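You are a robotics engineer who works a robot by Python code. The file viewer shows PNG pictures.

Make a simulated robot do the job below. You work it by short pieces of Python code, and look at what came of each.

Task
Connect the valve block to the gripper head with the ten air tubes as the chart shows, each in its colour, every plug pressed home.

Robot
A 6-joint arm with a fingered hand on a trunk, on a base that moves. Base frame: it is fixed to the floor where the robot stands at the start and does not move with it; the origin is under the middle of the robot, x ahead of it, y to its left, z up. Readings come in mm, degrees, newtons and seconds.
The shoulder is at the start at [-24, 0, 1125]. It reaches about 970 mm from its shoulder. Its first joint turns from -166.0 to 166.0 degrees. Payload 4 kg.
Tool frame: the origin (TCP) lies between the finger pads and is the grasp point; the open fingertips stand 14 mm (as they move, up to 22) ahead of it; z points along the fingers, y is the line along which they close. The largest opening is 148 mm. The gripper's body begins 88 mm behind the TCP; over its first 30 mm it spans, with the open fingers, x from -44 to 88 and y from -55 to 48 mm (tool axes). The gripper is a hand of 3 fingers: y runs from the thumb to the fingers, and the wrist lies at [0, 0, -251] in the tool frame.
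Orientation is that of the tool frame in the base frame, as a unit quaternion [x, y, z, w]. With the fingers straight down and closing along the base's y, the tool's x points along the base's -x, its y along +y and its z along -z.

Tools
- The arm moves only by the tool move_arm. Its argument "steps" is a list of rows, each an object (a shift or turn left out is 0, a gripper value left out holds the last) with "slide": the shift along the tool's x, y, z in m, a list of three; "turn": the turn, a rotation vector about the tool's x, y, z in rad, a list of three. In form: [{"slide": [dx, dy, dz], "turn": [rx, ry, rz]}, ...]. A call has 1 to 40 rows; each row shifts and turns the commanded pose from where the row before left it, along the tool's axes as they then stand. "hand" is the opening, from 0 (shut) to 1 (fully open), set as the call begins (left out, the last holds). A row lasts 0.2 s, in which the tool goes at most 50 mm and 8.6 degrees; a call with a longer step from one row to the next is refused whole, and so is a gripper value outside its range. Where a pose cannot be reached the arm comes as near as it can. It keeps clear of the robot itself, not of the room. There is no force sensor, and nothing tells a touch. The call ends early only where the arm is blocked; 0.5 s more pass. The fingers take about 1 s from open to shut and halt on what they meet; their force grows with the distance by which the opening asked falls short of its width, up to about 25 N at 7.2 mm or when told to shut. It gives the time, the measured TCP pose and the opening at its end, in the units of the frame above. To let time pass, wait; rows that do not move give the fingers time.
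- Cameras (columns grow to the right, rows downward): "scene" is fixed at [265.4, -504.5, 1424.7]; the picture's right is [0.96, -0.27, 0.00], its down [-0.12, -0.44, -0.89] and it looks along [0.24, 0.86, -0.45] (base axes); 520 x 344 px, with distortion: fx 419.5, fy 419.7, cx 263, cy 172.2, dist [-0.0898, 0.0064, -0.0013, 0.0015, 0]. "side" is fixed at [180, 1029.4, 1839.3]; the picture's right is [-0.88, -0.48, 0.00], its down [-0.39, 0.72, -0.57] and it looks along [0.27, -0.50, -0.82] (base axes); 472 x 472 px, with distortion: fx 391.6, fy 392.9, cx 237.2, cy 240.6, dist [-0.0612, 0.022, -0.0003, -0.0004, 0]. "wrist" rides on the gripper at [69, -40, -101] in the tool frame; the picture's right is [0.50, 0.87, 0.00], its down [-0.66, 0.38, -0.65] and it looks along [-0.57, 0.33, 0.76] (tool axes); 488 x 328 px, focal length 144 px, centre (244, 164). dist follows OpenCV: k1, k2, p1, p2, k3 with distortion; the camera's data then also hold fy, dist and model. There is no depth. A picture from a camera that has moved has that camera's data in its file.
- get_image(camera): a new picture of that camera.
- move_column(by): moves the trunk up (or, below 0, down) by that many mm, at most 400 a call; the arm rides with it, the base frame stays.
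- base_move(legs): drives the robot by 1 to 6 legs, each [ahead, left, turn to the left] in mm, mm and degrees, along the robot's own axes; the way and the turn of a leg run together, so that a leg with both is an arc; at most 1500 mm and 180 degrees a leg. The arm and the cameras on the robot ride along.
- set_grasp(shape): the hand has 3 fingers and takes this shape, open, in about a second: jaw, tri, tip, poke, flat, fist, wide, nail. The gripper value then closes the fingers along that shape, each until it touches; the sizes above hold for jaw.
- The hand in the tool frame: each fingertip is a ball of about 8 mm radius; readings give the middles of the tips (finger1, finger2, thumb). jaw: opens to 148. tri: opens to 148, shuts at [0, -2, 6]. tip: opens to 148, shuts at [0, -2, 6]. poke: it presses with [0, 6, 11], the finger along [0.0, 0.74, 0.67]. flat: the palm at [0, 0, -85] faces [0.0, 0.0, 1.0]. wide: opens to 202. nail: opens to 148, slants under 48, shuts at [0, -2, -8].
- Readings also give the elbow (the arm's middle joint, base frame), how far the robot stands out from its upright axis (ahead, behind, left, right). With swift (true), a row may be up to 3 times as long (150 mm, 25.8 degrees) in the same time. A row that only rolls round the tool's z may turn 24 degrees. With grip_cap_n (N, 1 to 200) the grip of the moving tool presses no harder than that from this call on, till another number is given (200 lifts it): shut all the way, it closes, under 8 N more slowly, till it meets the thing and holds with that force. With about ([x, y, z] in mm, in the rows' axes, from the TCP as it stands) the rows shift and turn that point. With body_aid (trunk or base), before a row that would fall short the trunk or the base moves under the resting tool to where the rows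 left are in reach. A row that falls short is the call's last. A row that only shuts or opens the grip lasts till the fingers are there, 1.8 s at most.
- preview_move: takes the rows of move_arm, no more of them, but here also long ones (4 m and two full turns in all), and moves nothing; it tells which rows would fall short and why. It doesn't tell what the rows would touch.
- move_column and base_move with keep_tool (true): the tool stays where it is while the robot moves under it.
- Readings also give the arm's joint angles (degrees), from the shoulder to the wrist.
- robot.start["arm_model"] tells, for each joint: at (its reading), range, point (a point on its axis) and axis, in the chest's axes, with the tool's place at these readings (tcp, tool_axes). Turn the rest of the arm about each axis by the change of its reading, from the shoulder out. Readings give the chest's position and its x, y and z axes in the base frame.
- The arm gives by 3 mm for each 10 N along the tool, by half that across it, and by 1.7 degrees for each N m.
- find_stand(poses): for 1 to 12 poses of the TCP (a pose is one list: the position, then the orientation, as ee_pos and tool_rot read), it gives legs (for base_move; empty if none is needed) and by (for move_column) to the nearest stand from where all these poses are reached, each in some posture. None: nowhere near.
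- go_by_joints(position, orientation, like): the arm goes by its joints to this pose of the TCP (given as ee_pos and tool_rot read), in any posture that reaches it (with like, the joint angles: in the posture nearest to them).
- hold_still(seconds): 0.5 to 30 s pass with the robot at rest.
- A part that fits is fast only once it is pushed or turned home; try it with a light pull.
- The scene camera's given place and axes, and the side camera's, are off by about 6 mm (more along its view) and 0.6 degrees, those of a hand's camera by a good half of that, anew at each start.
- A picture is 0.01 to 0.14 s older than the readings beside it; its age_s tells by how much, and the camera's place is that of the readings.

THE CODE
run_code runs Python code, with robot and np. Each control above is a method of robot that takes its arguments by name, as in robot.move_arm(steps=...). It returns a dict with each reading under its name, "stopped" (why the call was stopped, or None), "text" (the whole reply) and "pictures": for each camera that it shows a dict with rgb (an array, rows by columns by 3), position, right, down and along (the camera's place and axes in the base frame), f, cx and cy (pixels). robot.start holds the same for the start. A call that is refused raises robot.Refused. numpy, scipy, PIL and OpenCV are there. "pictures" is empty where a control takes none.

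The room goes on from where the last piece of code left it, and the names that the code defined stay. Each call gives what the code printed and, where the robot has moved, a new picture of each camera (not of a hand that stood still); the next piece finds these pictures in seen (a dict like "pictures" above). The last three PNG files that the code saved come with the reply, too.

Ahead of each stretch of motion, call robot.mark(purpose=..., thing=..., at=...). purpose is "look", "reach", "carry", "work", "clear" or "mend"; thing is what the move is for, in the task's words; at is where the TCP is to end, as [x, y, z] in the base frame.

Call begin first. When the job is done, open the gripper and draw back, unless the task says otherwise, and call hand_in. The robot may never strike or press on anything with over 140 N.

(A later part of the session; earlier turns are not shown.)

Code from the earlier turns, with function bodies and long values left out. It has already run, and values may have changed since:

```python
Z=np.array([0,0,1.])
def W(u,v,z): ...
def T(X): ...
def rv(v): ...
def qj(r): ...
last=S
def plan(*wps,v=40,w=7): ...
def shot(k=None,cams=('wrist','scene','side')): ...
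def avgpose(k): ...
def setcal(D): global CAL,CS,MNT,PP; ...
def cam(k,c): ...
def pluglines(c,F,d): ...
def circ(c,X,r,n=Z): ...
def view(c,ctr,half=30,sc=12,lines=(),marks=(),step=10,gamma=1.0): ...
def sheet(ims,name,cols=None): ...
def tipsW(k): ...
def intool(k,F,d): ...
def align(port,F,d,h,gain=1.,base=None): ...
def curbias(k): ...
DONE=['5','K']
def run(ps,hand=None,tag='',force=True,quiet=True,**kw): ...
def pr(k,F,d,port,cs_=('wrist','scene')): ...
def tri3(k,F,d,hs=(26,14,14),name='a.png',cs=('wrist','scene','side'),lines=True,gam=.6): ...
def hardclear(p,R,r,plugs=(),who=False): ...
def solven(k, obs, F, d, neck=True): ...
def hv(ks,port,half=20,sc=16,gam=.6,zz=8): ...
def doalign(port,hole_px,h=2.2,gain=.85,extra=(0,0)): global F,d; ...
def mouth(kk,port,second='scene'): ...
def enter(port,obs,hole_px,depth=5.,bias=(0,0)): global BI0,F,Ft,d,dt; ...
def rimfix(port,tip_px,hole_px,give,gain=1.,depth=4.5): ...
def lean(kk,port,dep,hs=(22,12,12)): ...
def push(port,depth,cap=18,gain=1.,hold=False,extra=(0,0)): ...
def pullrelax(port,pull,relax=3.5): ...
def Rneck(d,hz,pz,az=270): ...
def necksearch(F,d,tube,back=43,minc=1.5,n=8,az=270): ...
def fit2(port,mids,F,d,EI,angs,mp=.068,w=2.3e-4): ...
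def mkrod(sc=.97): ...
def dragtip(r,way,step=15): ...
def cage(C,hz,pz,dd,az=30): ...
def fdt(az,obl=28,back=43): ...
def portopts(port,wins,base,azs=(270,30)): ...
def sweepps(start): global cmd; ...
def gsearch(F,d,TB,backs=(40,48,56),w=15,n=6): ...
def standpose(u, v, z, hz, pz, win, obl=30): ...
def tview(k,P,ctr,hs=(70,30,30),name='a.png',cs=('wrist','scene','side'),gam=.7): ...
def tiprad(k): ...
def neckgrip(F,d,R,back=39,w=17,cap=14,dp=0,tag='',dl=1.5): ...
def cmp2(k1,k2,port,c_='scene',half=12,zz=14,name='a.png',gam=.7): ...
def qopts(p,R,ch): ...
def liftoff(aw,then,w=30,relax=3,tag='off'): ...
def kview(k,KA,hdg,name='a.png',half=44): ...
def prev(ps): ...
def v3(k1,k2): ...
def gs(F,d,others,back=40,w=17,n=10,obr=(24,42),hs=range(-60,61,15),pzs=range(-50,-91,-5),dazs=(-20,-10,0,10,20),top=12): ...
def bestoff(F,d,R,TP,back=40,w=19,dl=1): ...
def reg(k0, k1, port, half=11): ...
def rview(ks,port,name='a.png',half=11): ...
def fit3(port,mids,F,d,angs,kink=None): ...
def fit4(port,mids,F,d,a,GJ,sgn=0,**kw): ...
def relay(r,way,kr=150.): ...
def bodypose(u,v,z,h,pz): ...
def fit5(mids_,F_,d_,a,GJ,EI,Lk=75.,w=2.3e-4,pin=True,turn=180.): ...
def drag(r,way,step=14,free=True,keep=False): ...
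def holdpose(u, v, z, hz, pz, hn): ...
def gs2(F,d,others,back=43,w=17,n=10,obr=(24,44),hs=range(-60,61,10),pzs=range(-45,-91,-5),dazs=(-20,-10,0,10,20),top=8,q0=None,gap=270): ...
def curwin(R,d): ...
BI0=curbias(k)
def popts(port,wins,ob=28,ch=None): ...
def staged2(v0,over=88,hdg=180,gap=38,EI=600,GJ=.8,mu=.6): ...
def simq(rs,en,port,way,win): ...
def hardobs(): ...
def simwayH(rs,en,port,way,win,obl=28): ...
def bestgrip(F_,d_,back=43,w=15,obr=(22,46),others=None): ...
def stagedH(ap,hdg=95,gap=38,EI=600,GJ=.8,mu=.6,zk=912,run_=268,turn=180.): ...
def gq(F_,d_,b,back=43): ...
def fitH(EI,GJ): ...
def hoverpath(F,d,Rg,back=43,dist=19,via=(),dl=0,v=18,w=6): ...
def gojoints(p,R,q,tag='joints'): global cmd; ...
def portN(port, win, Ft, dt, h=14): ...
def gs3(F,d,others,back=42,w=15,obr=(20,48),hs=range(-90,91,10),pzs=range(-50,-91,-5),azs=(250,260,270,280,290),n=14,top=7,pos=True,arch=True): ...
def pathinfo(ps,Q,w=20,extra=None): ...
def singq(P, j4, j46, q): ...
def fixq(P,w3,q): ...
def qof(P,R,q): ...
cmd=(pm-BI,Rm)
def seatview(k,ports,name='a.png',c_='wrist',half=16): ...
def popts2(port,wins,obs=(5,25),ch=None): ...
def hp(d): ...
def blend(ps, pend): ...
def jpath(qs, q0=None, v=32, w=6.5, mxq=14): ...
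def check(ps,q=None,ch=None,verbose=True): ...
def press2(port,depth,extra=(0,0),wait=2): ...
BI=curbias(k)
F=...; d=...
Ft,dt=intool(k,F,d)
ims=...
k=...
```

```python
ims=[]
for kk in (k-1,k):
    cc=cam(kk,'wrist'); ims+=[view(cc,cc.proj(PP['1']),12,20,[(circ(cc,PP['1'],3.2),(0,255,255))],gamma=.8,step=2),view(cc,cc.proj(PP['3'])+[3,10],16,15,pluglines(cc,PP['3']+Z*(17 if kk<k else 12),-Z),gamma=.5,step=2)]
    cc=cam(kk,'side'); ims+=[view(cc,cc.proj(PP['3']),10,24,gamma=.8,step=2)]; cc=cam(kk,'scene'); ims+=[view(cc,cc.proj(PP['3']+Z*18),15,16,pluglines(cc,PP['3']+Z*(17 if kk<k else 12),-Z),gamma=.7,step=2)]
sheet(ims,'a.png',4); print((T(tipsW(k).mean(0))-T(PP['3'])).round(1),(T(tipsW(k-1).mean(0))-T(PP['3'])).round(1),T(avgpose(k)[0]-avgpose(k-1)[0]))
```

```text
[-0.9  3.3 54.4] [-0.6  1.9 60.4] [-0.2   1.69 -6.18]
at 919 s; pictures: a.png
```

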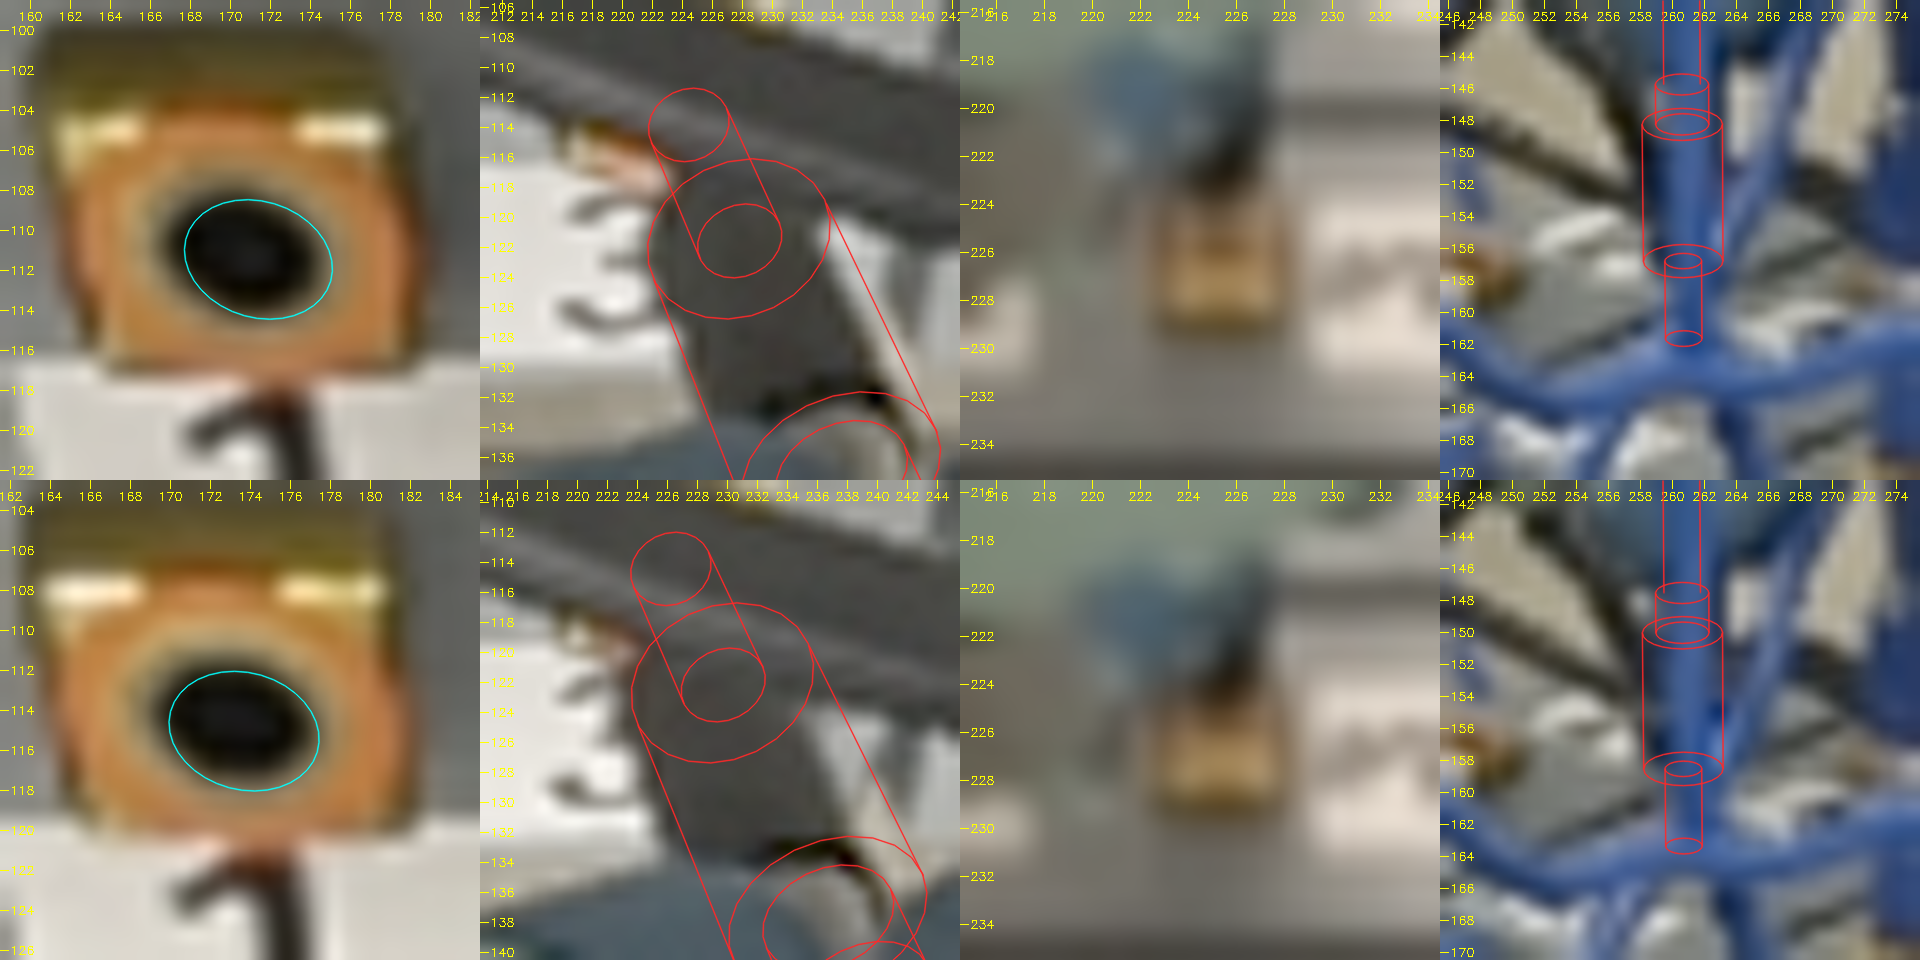

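```python
p,R=cmd; k0=k; s_=W(0,-1.7,0)
k=run([(p+Z*1.5+s_*.5,R),(p+Z*1.5+s_,R),(p+s_,R),(p+s_-Z*2,R),(p+s_-Z*3,R)],tag='in3b'); print('give',T(curbias(k)-BI0).round(1),(T(tipsW(k).mean(0))-T(PP['3'])).round(1),last['fingertips']); hv([k0,k],'3',sc=22)
```

```text
t=920.6 stop: None TCP(uvz) [ 686.74  150.36 1008.1 ] err(uvz) [ 9.37 -0.76 -0.2 ] rot [-0.18 -0.21  0.13] w 7.8 [[9.2, 4.1, 5.2], [-8.6, 3.9, 5.4], [-0.2, -9.0, 4.8]] q [-14.  38.  72. -21.  78. 131.]
give [-0.1  0.4  4.5] [-0.   0.6 53.8] [[9.2, 4.1, 5.2], [-8.6, 3.9, 5.4], [-0.2, -9.0, 4.8]]
at 921 s; pictures: scene, wrist, side, a.png
```

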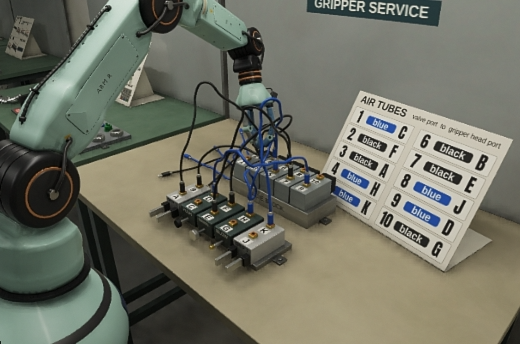

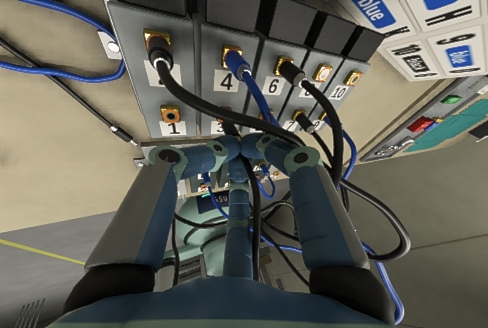

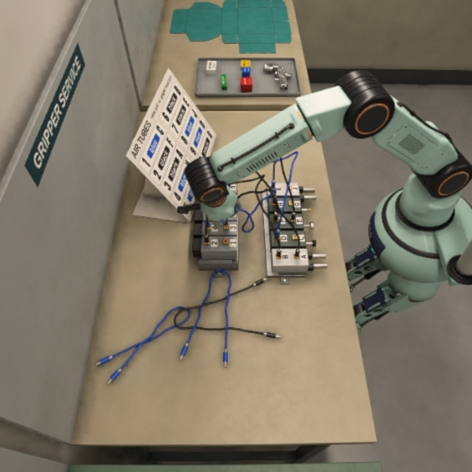

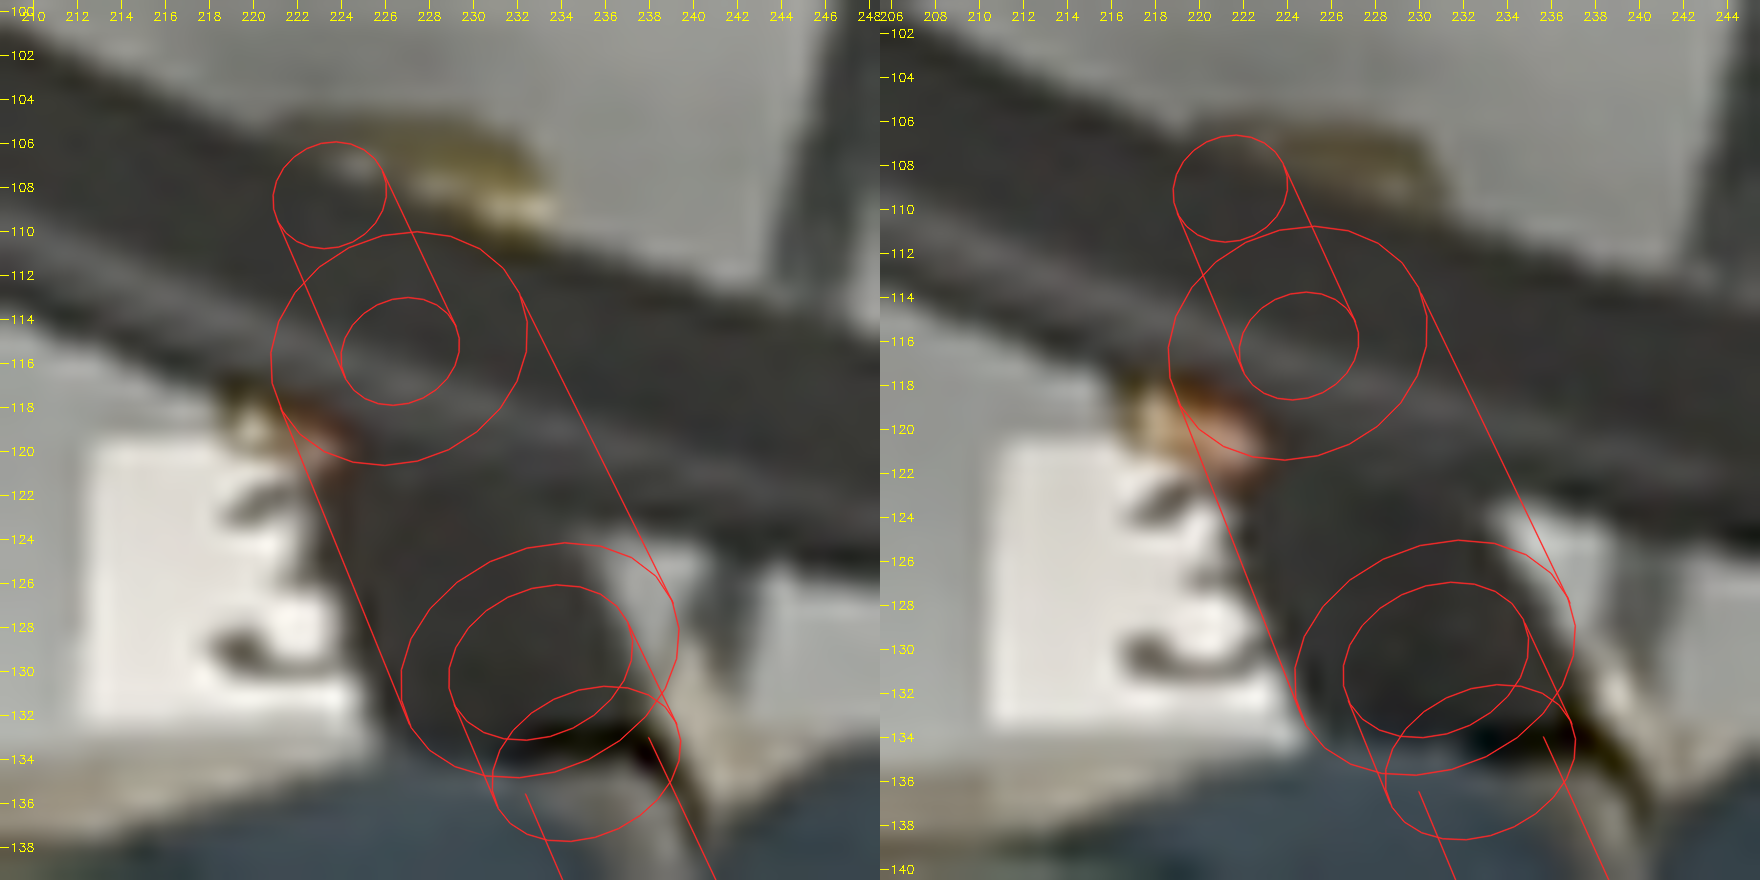

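```python
robot.mark(purpose='mend',thing='plug that landed on the rim of port 3',at=[float(x) for x in cmd[0]+BI+Z*10])
p,R=cmd; k=run([(p+Z*t,R) for t in (4,8,10.5)],tag='up3'); print('give',T(curbias(k)-BI0).round(1),(T(tipsW(k).mean(0))-T(PP['3'])).round(1),last['fingertips'])
p,R=avgpose(k); F,d=p+R@Ft,R@dt; print('tip',(T(F+14*d)-T(PP['3'])).round(1),T(d).round(2))
cc=cam(k,'wrist'); sheet([view(cc,cc.proj(PP['1']),12,26,[(circ(cc,PP['1'],3.2),(0,255,255))],gamma=.8,step=2),view(cc,cc.proj(F),18,17,pluglines(cc,F,d)+[(circ(cc,PP['3'],3.2),(0,255,255))],gamma=.5,step=2),view(cc,cc.proj(F),18,17,gamma=.5,step=2)],'a.png',3); pr(k,F,d,'3')
```

```text
t=921.7 stop: None TCP(uvz) [ 686.67  150.85 1014.4 ] err(uvz) [ 9.3  -0.26 -4.4 ] rot [-0.1  -0.03 -0.03] w 6.0 [[9.2, 4.1, 5.2], [-9.8, 3.8, 5.5], [-0.2, -9.0, 4.8]] q [-14.  37.  72. -21.  78. 130.]
give [-0.4  0.8 -0. ] [-0.7  1.1 59.7] [[9.2, 4.1, 5.2], [-9.8, 3.8, 5.5], [-0.2, -9.0, 4.8]]
tip [-0.3 -0.3  2.5] [ 0.   -0.01 -1.  ]
wrist {'tip': (224.4, 114.2), 'front': (227.7, 122.0), 'rear': (234.2, 137.6), 'end': (236.3, 142.7)} hole [223.6 112.7]
scene {'tip': (260.7, 161.9), 'front': (260.6, 157.0), 'rear': (260.5, 148.5), 'end': (260.4, 146.0)} hole [260.7 162.7]
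at 922 s; pictures: scene, wrist, side, a.png
```

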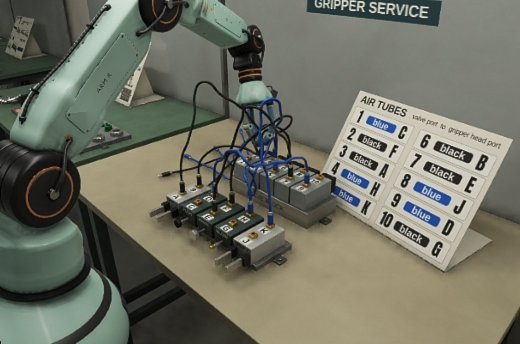

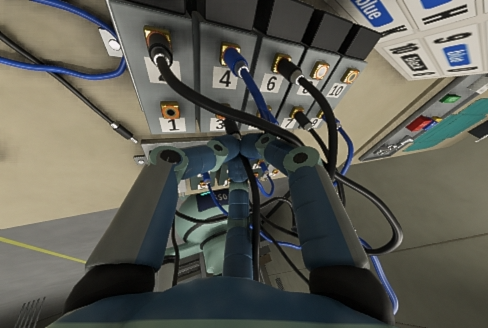

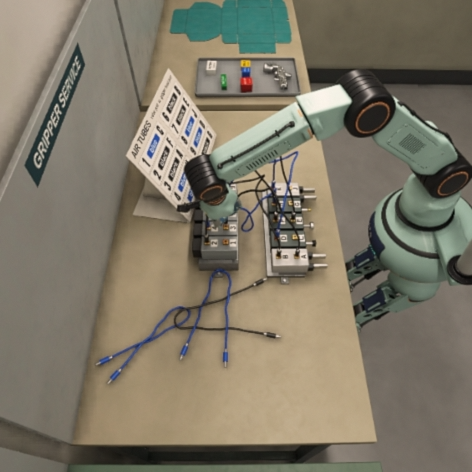

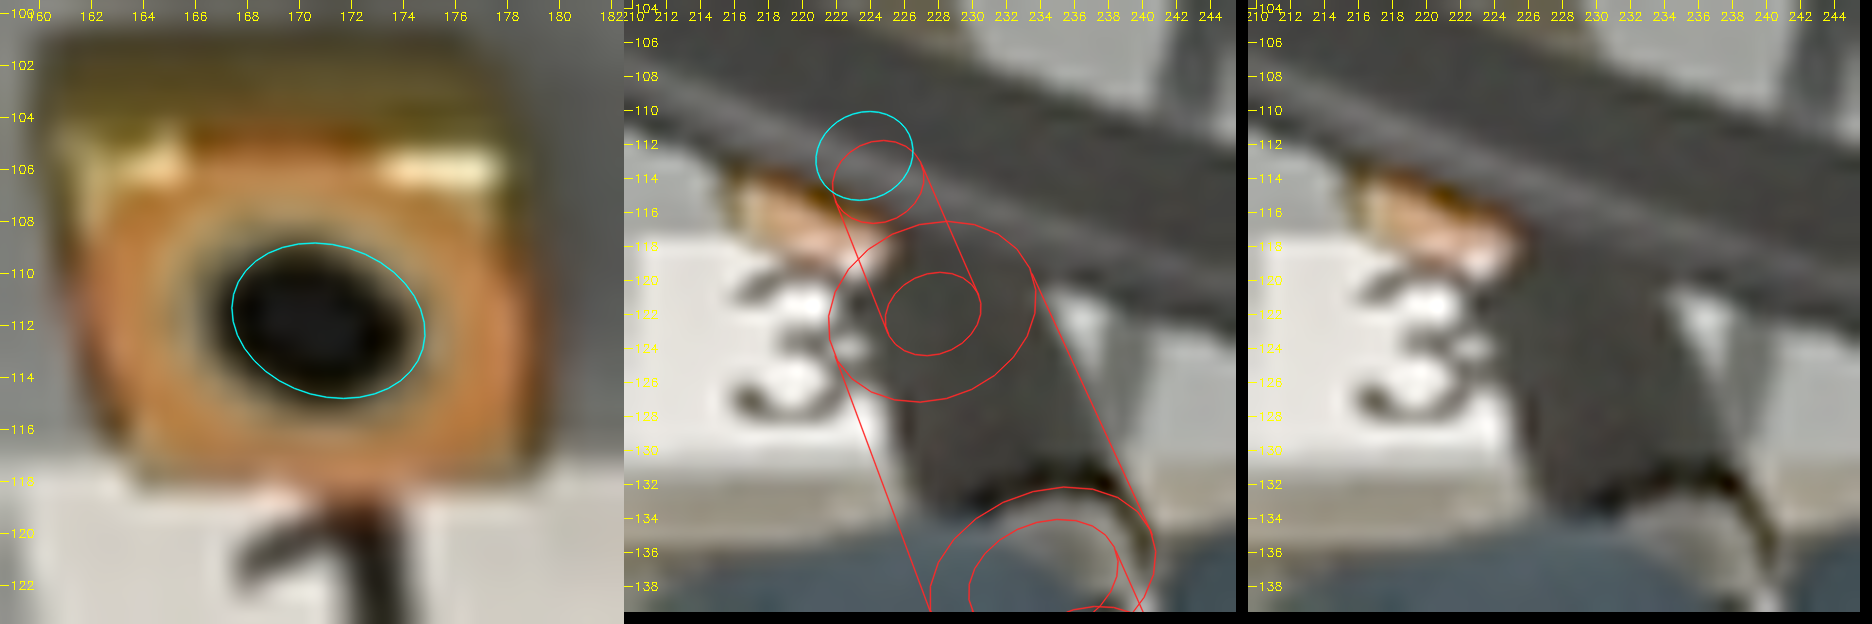

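```python
p,R=cmd; k=run([(p+Z*t+W(0,1.5*t/9,0),R) for t in (5,9)],tag='up3b')
p,R=avgpose(k); F,d=p+R@Ft,R@dt; print('tip',(T(F+14*d)-T(PP['3'])).round(1),T(d).round(2))
cc=cam(k,'wrist'); sheet([view(cc,cc.proj(PP['1']),12,26,[(circ(cc,PP['1'],3.2),(0,255,255))],gamma=.8,step=2),view(cc,cc.proj(F),20,16,pluglines(cc,F,d)+[(circ(cc,PP['3'],3.2),(0,255,255))],gamma=.6,step=2),view(cc,cc.proj(F),20,16,gamma=.6,step=2)],'a.png',3); pr(k,F,d,'3',('wrist','scene','side')); tri3(k,F,d,hs=(12,12,10),name='b.png')
```

```text
t=922.8 stop: None TCP(uvz) [ 685.94  152.41 1022.8 ] err(uvz) [ 8.57 -0.2  -5.  ] rot [-0.1  -0.03 -0.03] w 6.1 [[7.2, 2.6, 4.9], [-9.8, 3.8, 5.5], [-0.2, -9.0, 4.8]] q [-14.  37.  72. -21.  79. 130.]
tip [-0.4  1.  11.4] [ 0.   -0.01 -1.  ]
wrist {'tip': (224.4, 114.2), 'front': (227.7, 122.0), 'rear': (234.2, 137.6), 'end': (236.3, 142.7)} hole [222.8 108.2]
scene {'tip': (260.3, 158.7), 'front': (260.2, 153.8), 'rear': (260.1, 145.1), 'end': (260.0, 142.6)} hole [260.7 162.7]
side {'tip': (225.3, 223.9), 'front': (225.2, 221.0), 'rear': (225.0, 215.6), 'end': (224.9, 214.1)} hole [225.3 226.1]
wrist {'tip': (224.4, 114.2), 'front': (227.7, 122.0), 'rear': (234.2, 137.6), 'end': (236.3, 142.7)}
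scene {'tip': (260.3, 158.7), 'front': (260.2, 153.8), 'rear': (260.1, 145.1), 'end': (260.0, 142.6)}
side {'tip': (225.3, 223.9), 'front': (225.2, 221.0), 'rear': (225.0, 215.6), 'end': (224.9, 214.1)}
at 923 s; pictures: scene, wrist, side, a.png, b.png
```

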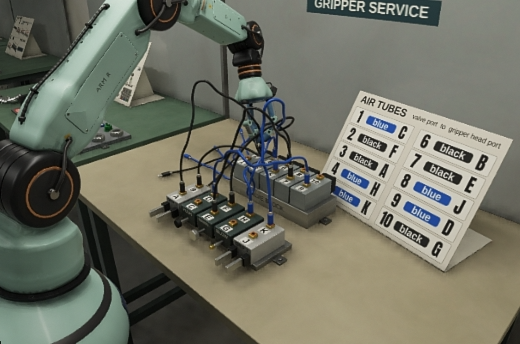

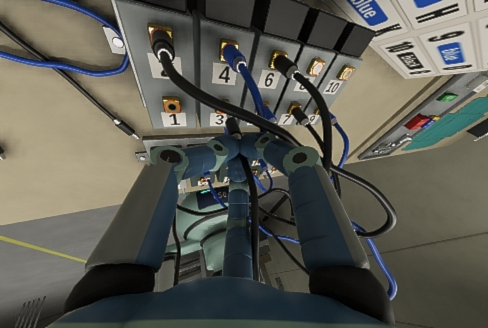

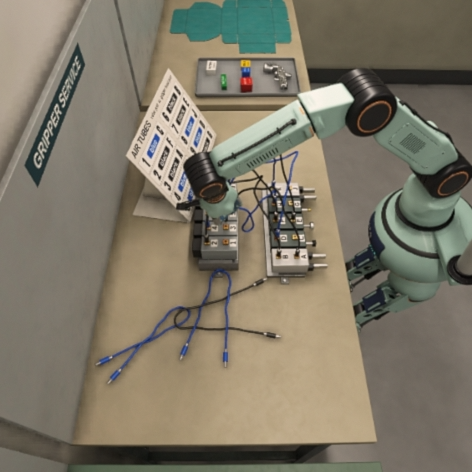

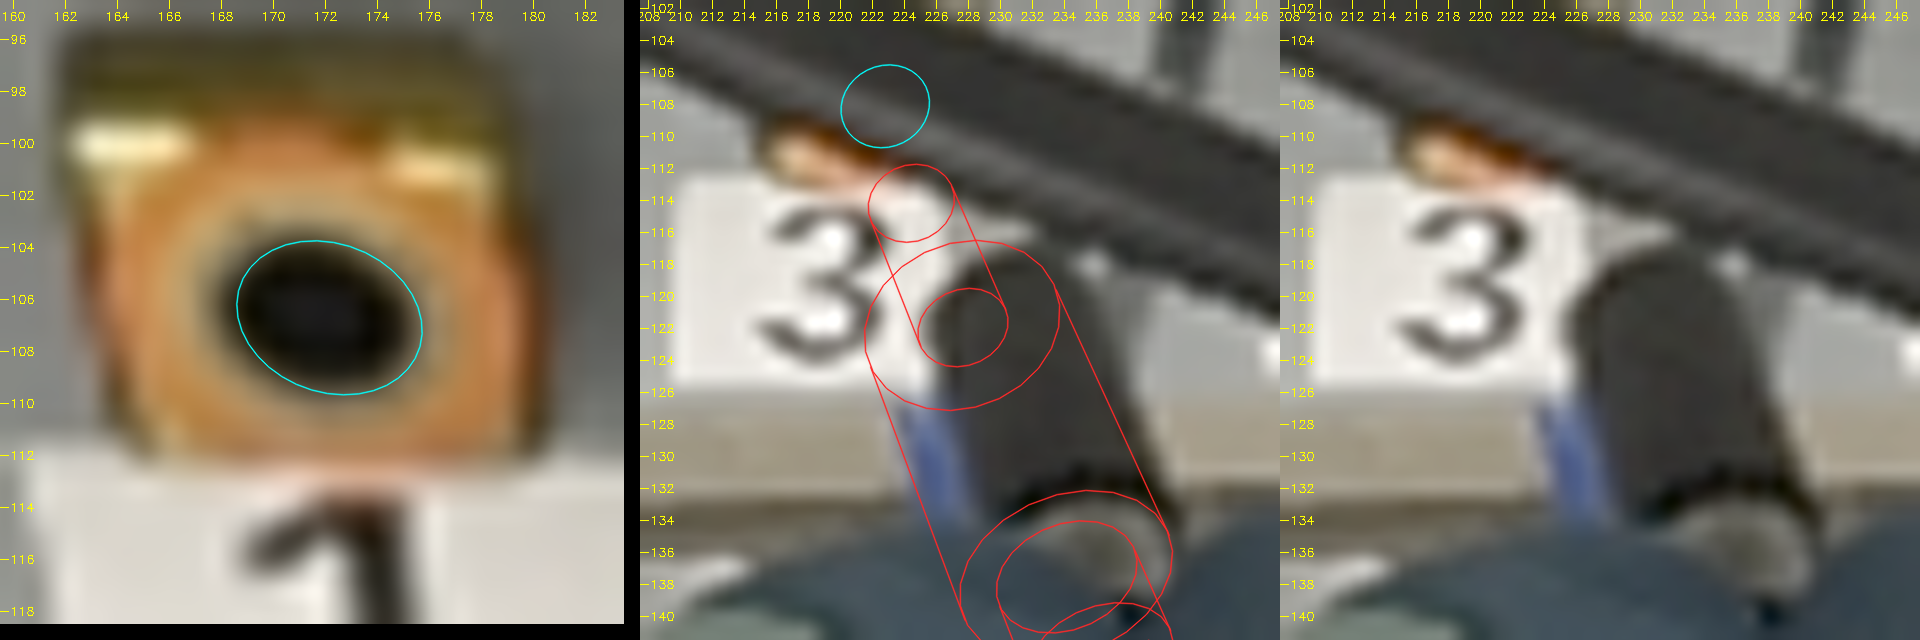

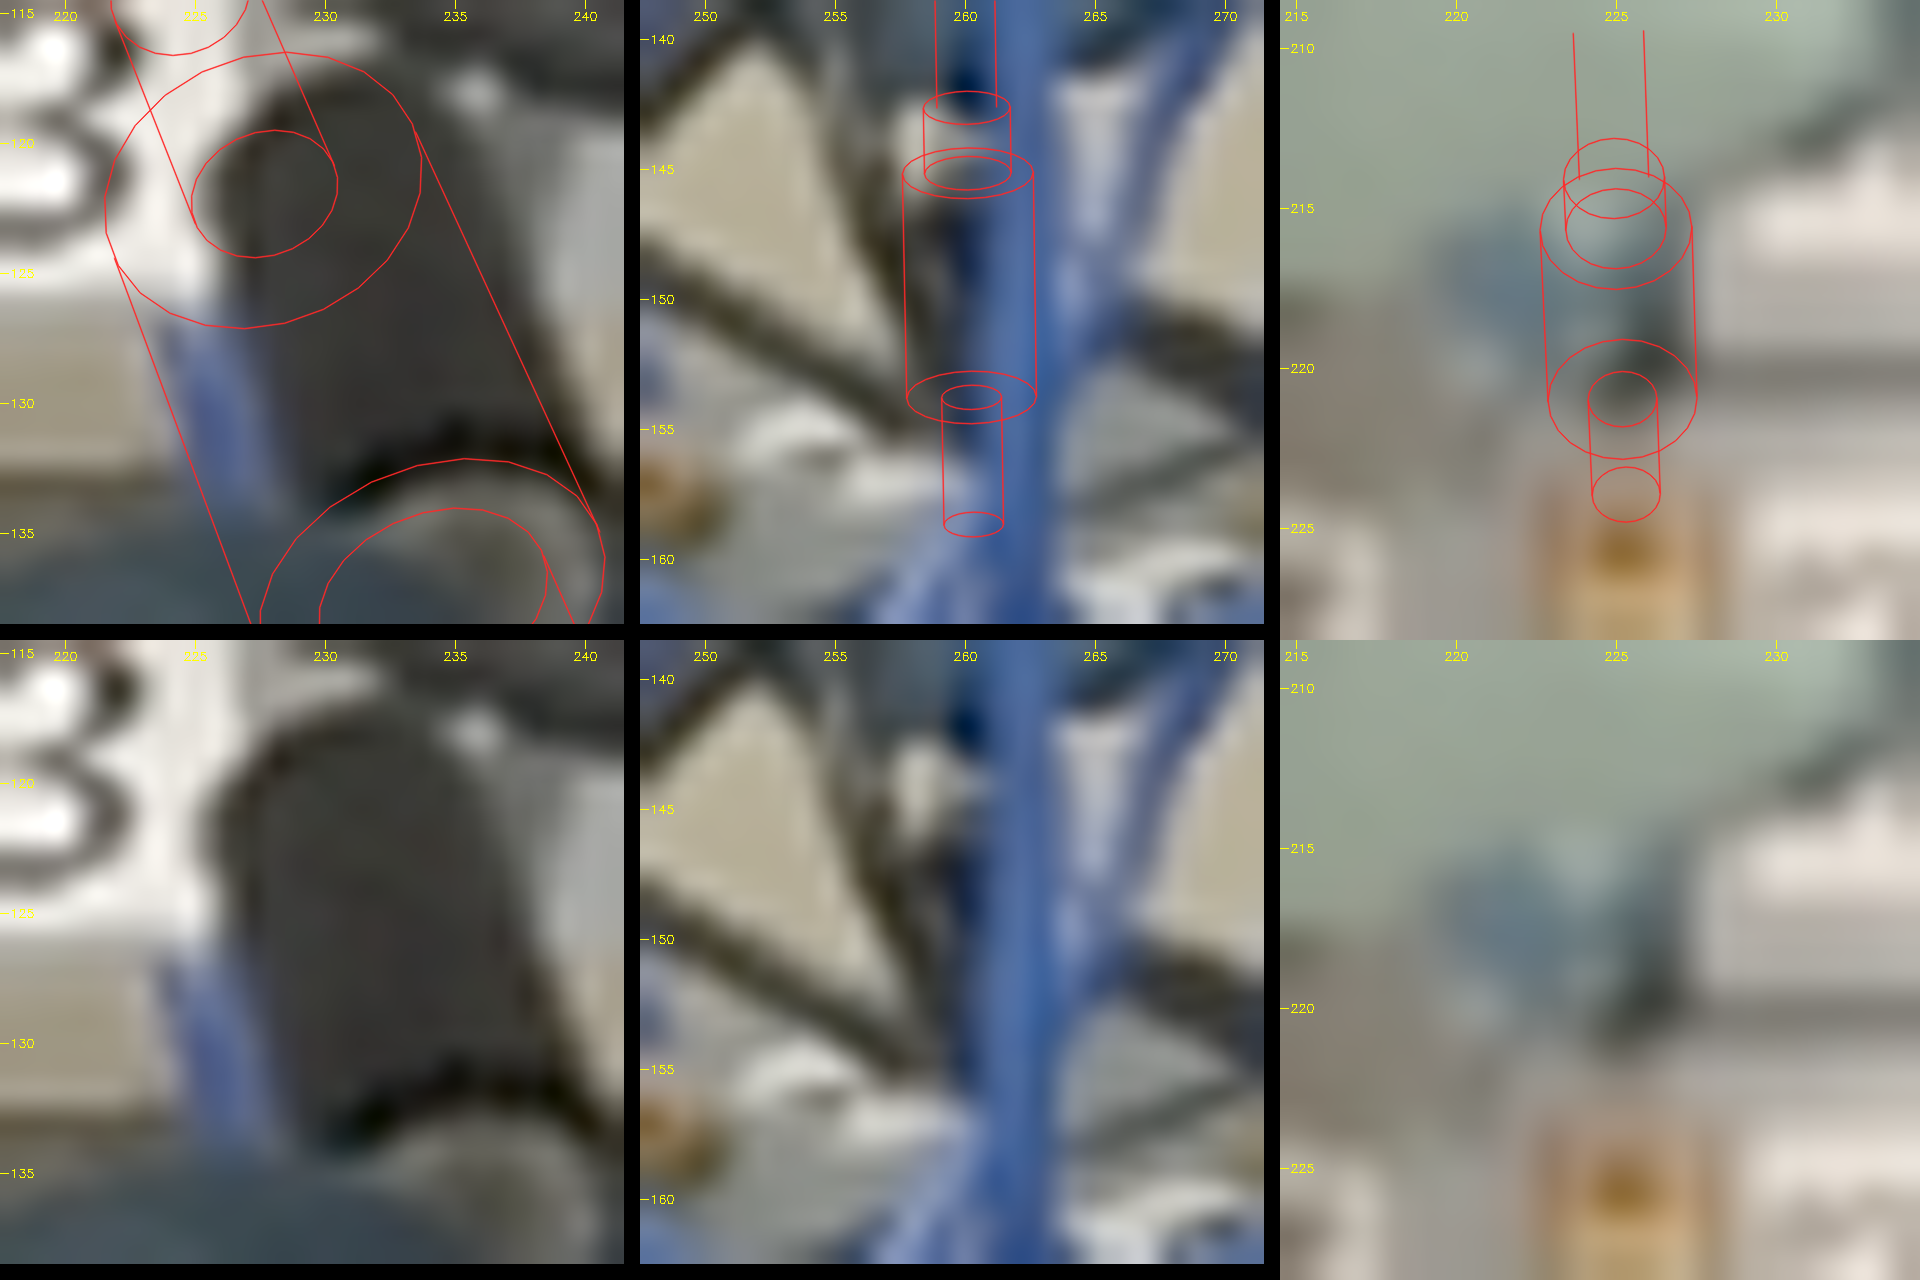

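```python
F,d=solven(k,[('wrist','tip',(228.8,115.0),1.),('wrist','front',(230.9,122.6)),('wrist','rear',(235.7,137.6)),('scene','rear',(260.3,145.1),.8),('side','front',(225.5,220.0),.6)],F,d); Ft,dt=intool(k,F,d); print(T(F+14*d)-T(PP['3']),T(d))
p_,R_=align('3',F,d,4.,1.); Qz=rv(Z*np.radians(14)); p_=PP['3']+Qz@(p_+BI-PP['3'])-BI+W(.2,.6,0); R_=Qz@R_; print(qof(p_+BI,R_,qj(last)).round(),hardclear(p_+BI-Z*22,R_,20,DONE,True))
k=run(plan((p_,R_),v=6,w=3),tag='align3b'); p,R=avgpose(k); F,d=p+R@Ft,R@dt; print('tip',(T(F+14*d)-T(PP['3'])).round(1),T(d).round(2),last['fingertips']); mouth(k,'3')
```

```text
res [-0.1  0.1  0.1 -0.1 -0.3  0.2  0.1  0.3 -0.1 -0.2 -0.7  0.3 -0.1] back 43.4
in tool F [  1.96 -12.73  46.74] d [ 0.04 -0.29  0.96] a' 73 az -83
[-1.3  -3.98 11.57] [-0.02 -0.1  -0.99]
[-13.  33.  79. -18.  70. 115.] (21.8, 'plug4', 'f0.3')
t=924.9 stop: None TCP(uvz) [ 686.68  151.88 1016.3 ] err(uvz) [ 8.94  1.21 -4.34] rot [ 0.15  0.26 -0.38] w 4.3 [[9.1, 3.9, 5.6], [-9.1, 3.2, 5.8], [0.2, -7.7, 4.4]] q [-13.  33.  78. -18.  70. 115.]
tip [0.3 1.6 4.6] [-0.  0. -1.] [[9.1, 3.9, 5.6], [-9.1, 3.2, 5.8], [0.2, -7.7, 4.4]]
wrist {'tip': (228.7, 115.1), 'front': (231.0, 122.5), 'rear': (235.5, 137.7), 'end': (237.0, 142.7)} hole [229.3 113.4]
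scene {'tip': (260.3, 160.9), 'front': (260.3, 156.0), 'rear': (260.3, 147.5), 'end': (260.3, 145.0)} hole [260.7 162.7]
at 925 s; pictures: scene, wrist, side, a.png
```

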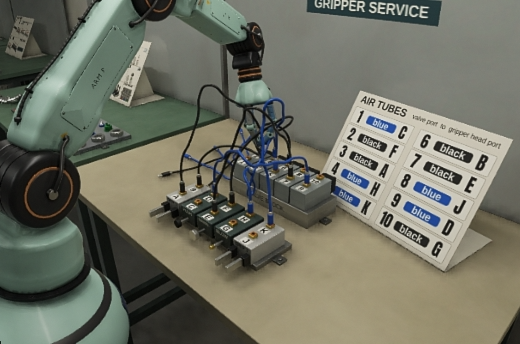

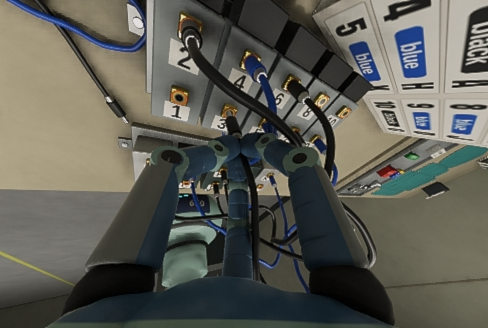

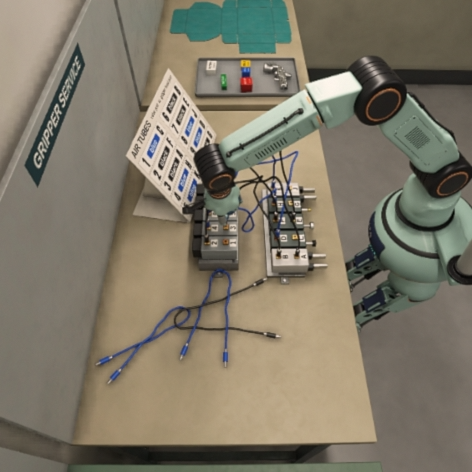

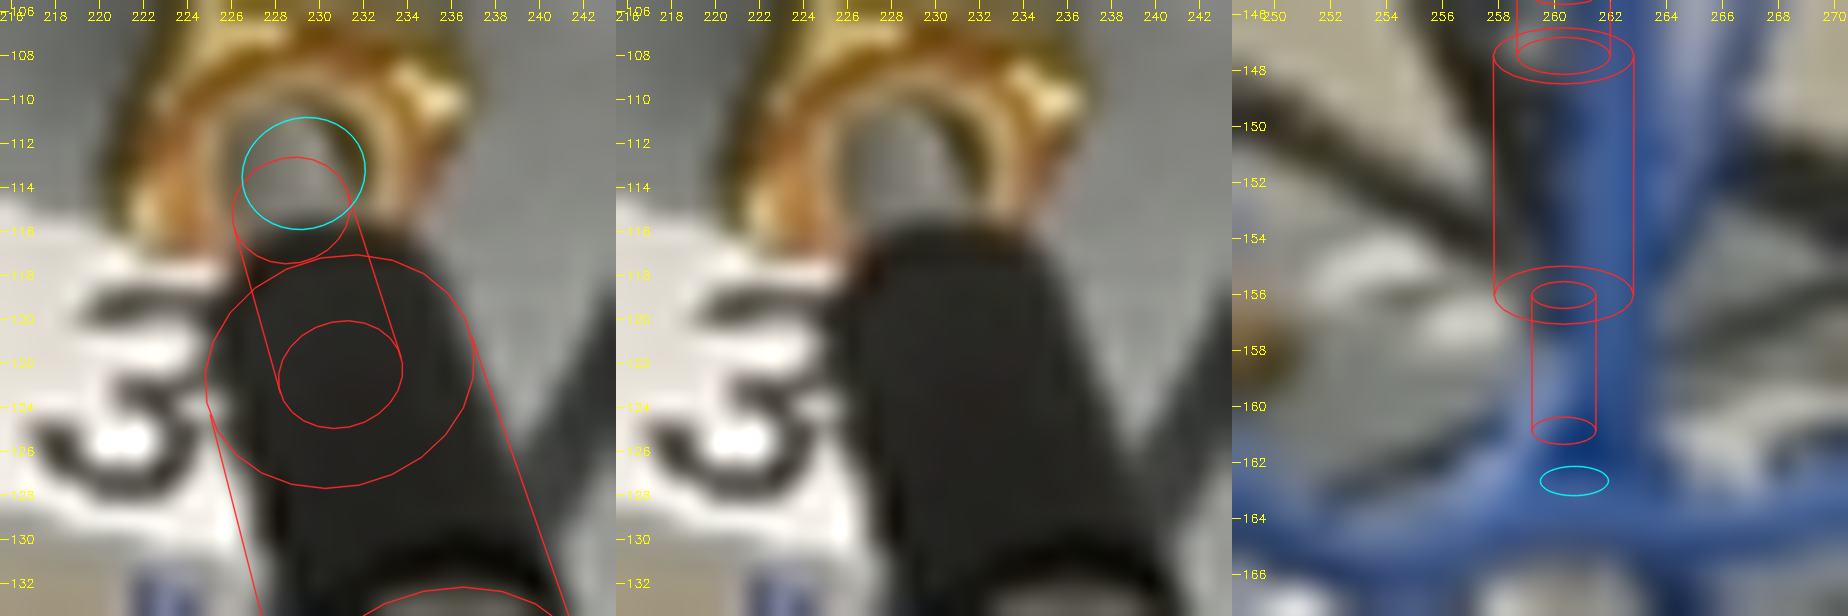

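```python
shot(k); cc=cam(k,'wrist')
F,d=solven(k,[('wrist','tip',(228.2,112.7)),('wrist','front',(230.8,120.8)),('wrist','rear',(235.6,136.8)),('scene','rear',(260.4,147.5),.8),('scene','front',(260.6,156.0),.8)],F,d); Ft,dt=intool(k,F,d); print(T(F+14*d)-T(PP['3']),T(d))
tri3(k,F,d,hs=(26,12,10)); print(last['fingertips'],last['grip_width'])
```

```text
res [ 0.2  0.1 -0.2 -0.1 -0.1  0.   0.1  0.  -0.1 -0.2 -0.2  0.2  0. ] back 43.8
in tool F [  3.59 -13.87  46.75] d [ 0.08 -0.33  0.94] a' 70 az -77
[2.56 2.99 4.21] [ 0.04  0.04 -1.  ]
wrist {'tip': (228.3, 112.7), 'front': (230.7, 120.7), 'rear': (235.6, 136.8), 'end': (237.2, 142.1)}
scene {'tip': (260.6, 160.6), 'front': (260.6, 155.9), 'rear': (260.5, 147.5), 'end': (260.4, 145.1)}
side {'tip': (224.3, 226.0), 'front': (224.4, 222.9), 'rear': (224.5, 217.3), 'end': (224.5, 215.7)}
[[9.1, 3.9, 5.6], [-9.1, 3.2, 5.8], [0.2, -7.7, 4.4]] 4.3
at 925 s; pictures: a.png
```

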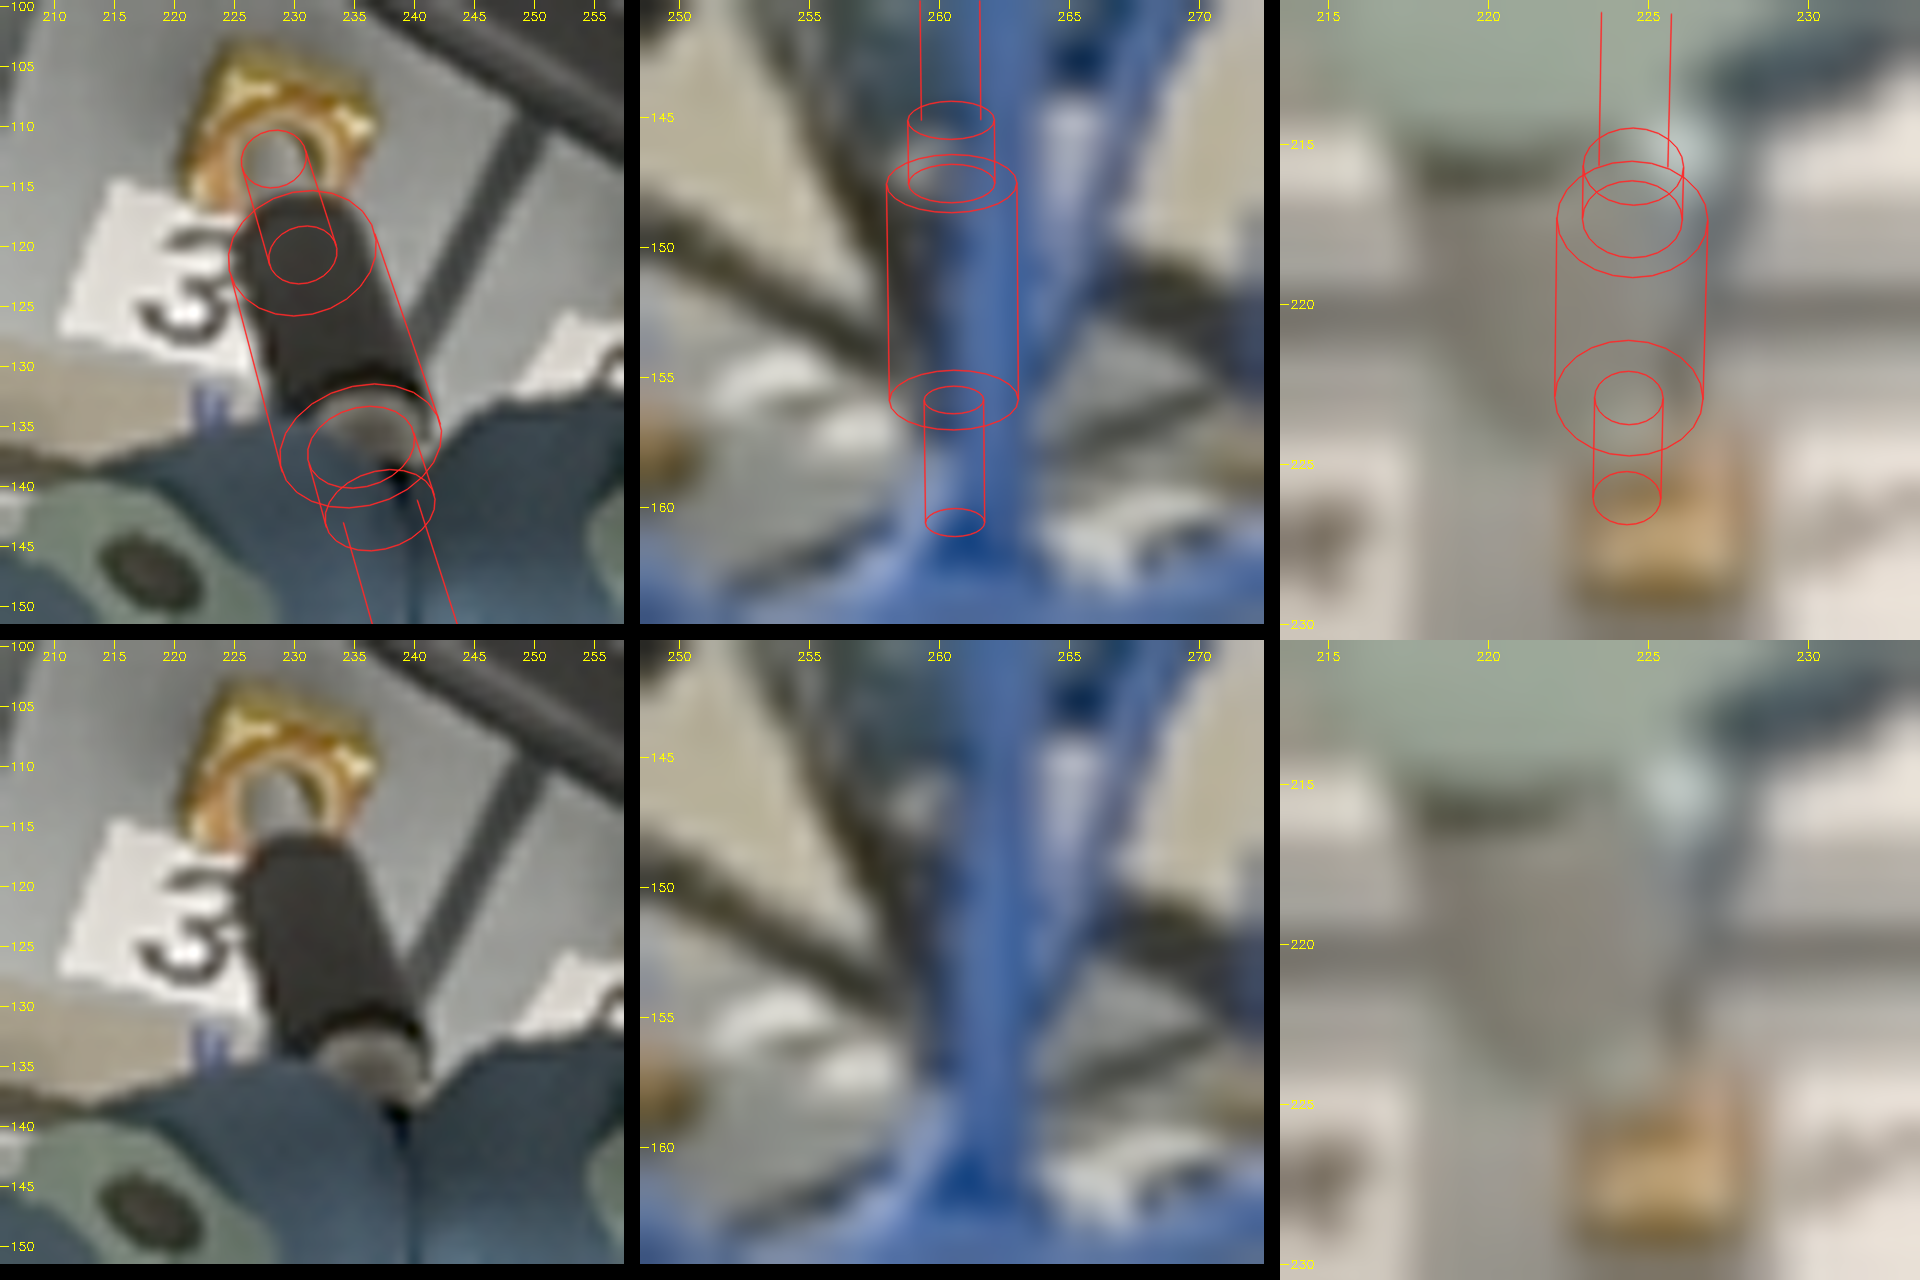

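```python
def enterlos(port,tip_px,hole_px,over=.6,depth=4.5,h=None):
    global BI0
    cc=cam(k,'wrist'); e=F+14*d; h=e[2]-PP[port][2] if h is None else h; hs=cc.onz(np.array(hole_px,float),PP[port][2]); tp=cc.onz(np.array(tip_px,float),PP[port][2]+h); tl=cc.onz(np.array(hole_px,float),PP[port][2]+h)
    s0=tl-tp; los=(hs-tl)/h; BI0=curbias(k); p,R=cmd; print('side shift',T(s0).round(1),'h %.1f'%h,'los',T(los).round(2),'hole',(T(hs)-T(PP[port])).round(1))
    n=max(2,int(np.ceil((h+over)/1.6))); ps=[(p+s0,R)]+[(p+s0+los*t,R) for t in np.linspace(0,h+over,n+1)[1:]]; pe=ps[-1][0]; ps+=[(pe-Z*t,R) for t in np.linspace(0,depth,4)[1:]]
    robot.mark(purpose='work',thing='press the plug into port '+port,at=[float(x) for x in pe+BI0-Z*14])
    kk=run(ps,tag='in'+port); print('give',T(curbias(kk)-BI0).round(1),'tips',(T(tipsW(kk).mean(0))-T(PP[port])).round(1),last['fingertips']); hv([k,kk],port,sc=22); return kk
k=enterlos('3',(228.2,112.7),(229.0,112.8),over=0.,depth=4.5)
```

```text
side shift [ 0.2 -0.9  0. ] h 4.2 los [-0.51 -0.39 -1.  ] hole [0.6 0.6 0. ]
t=926.6 stop: None TCP(uvz) [ 684.98  147.22 1010.7 ] err(uvz) [ 9.23 -0.95 -1.23] rot [ 0.09  0.04 -0.35] w 2.3 [[9.1, 4.8, 6.5], [-9.6, 5.4, 5.9], [-0.1, -7.5, 6.1]] q [-13.  33.  79. -18.  69. 115.]
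give [-0.3 -0.9  2.8] tips [-2.4 -3.2 55.5] [[9.1, 4.8, 6.5], [-9.6, 5.4, 5.9], [-0.1, -7.5, 6.1]]
at 927 s; pictures: scene, wrist, side, a.png
```

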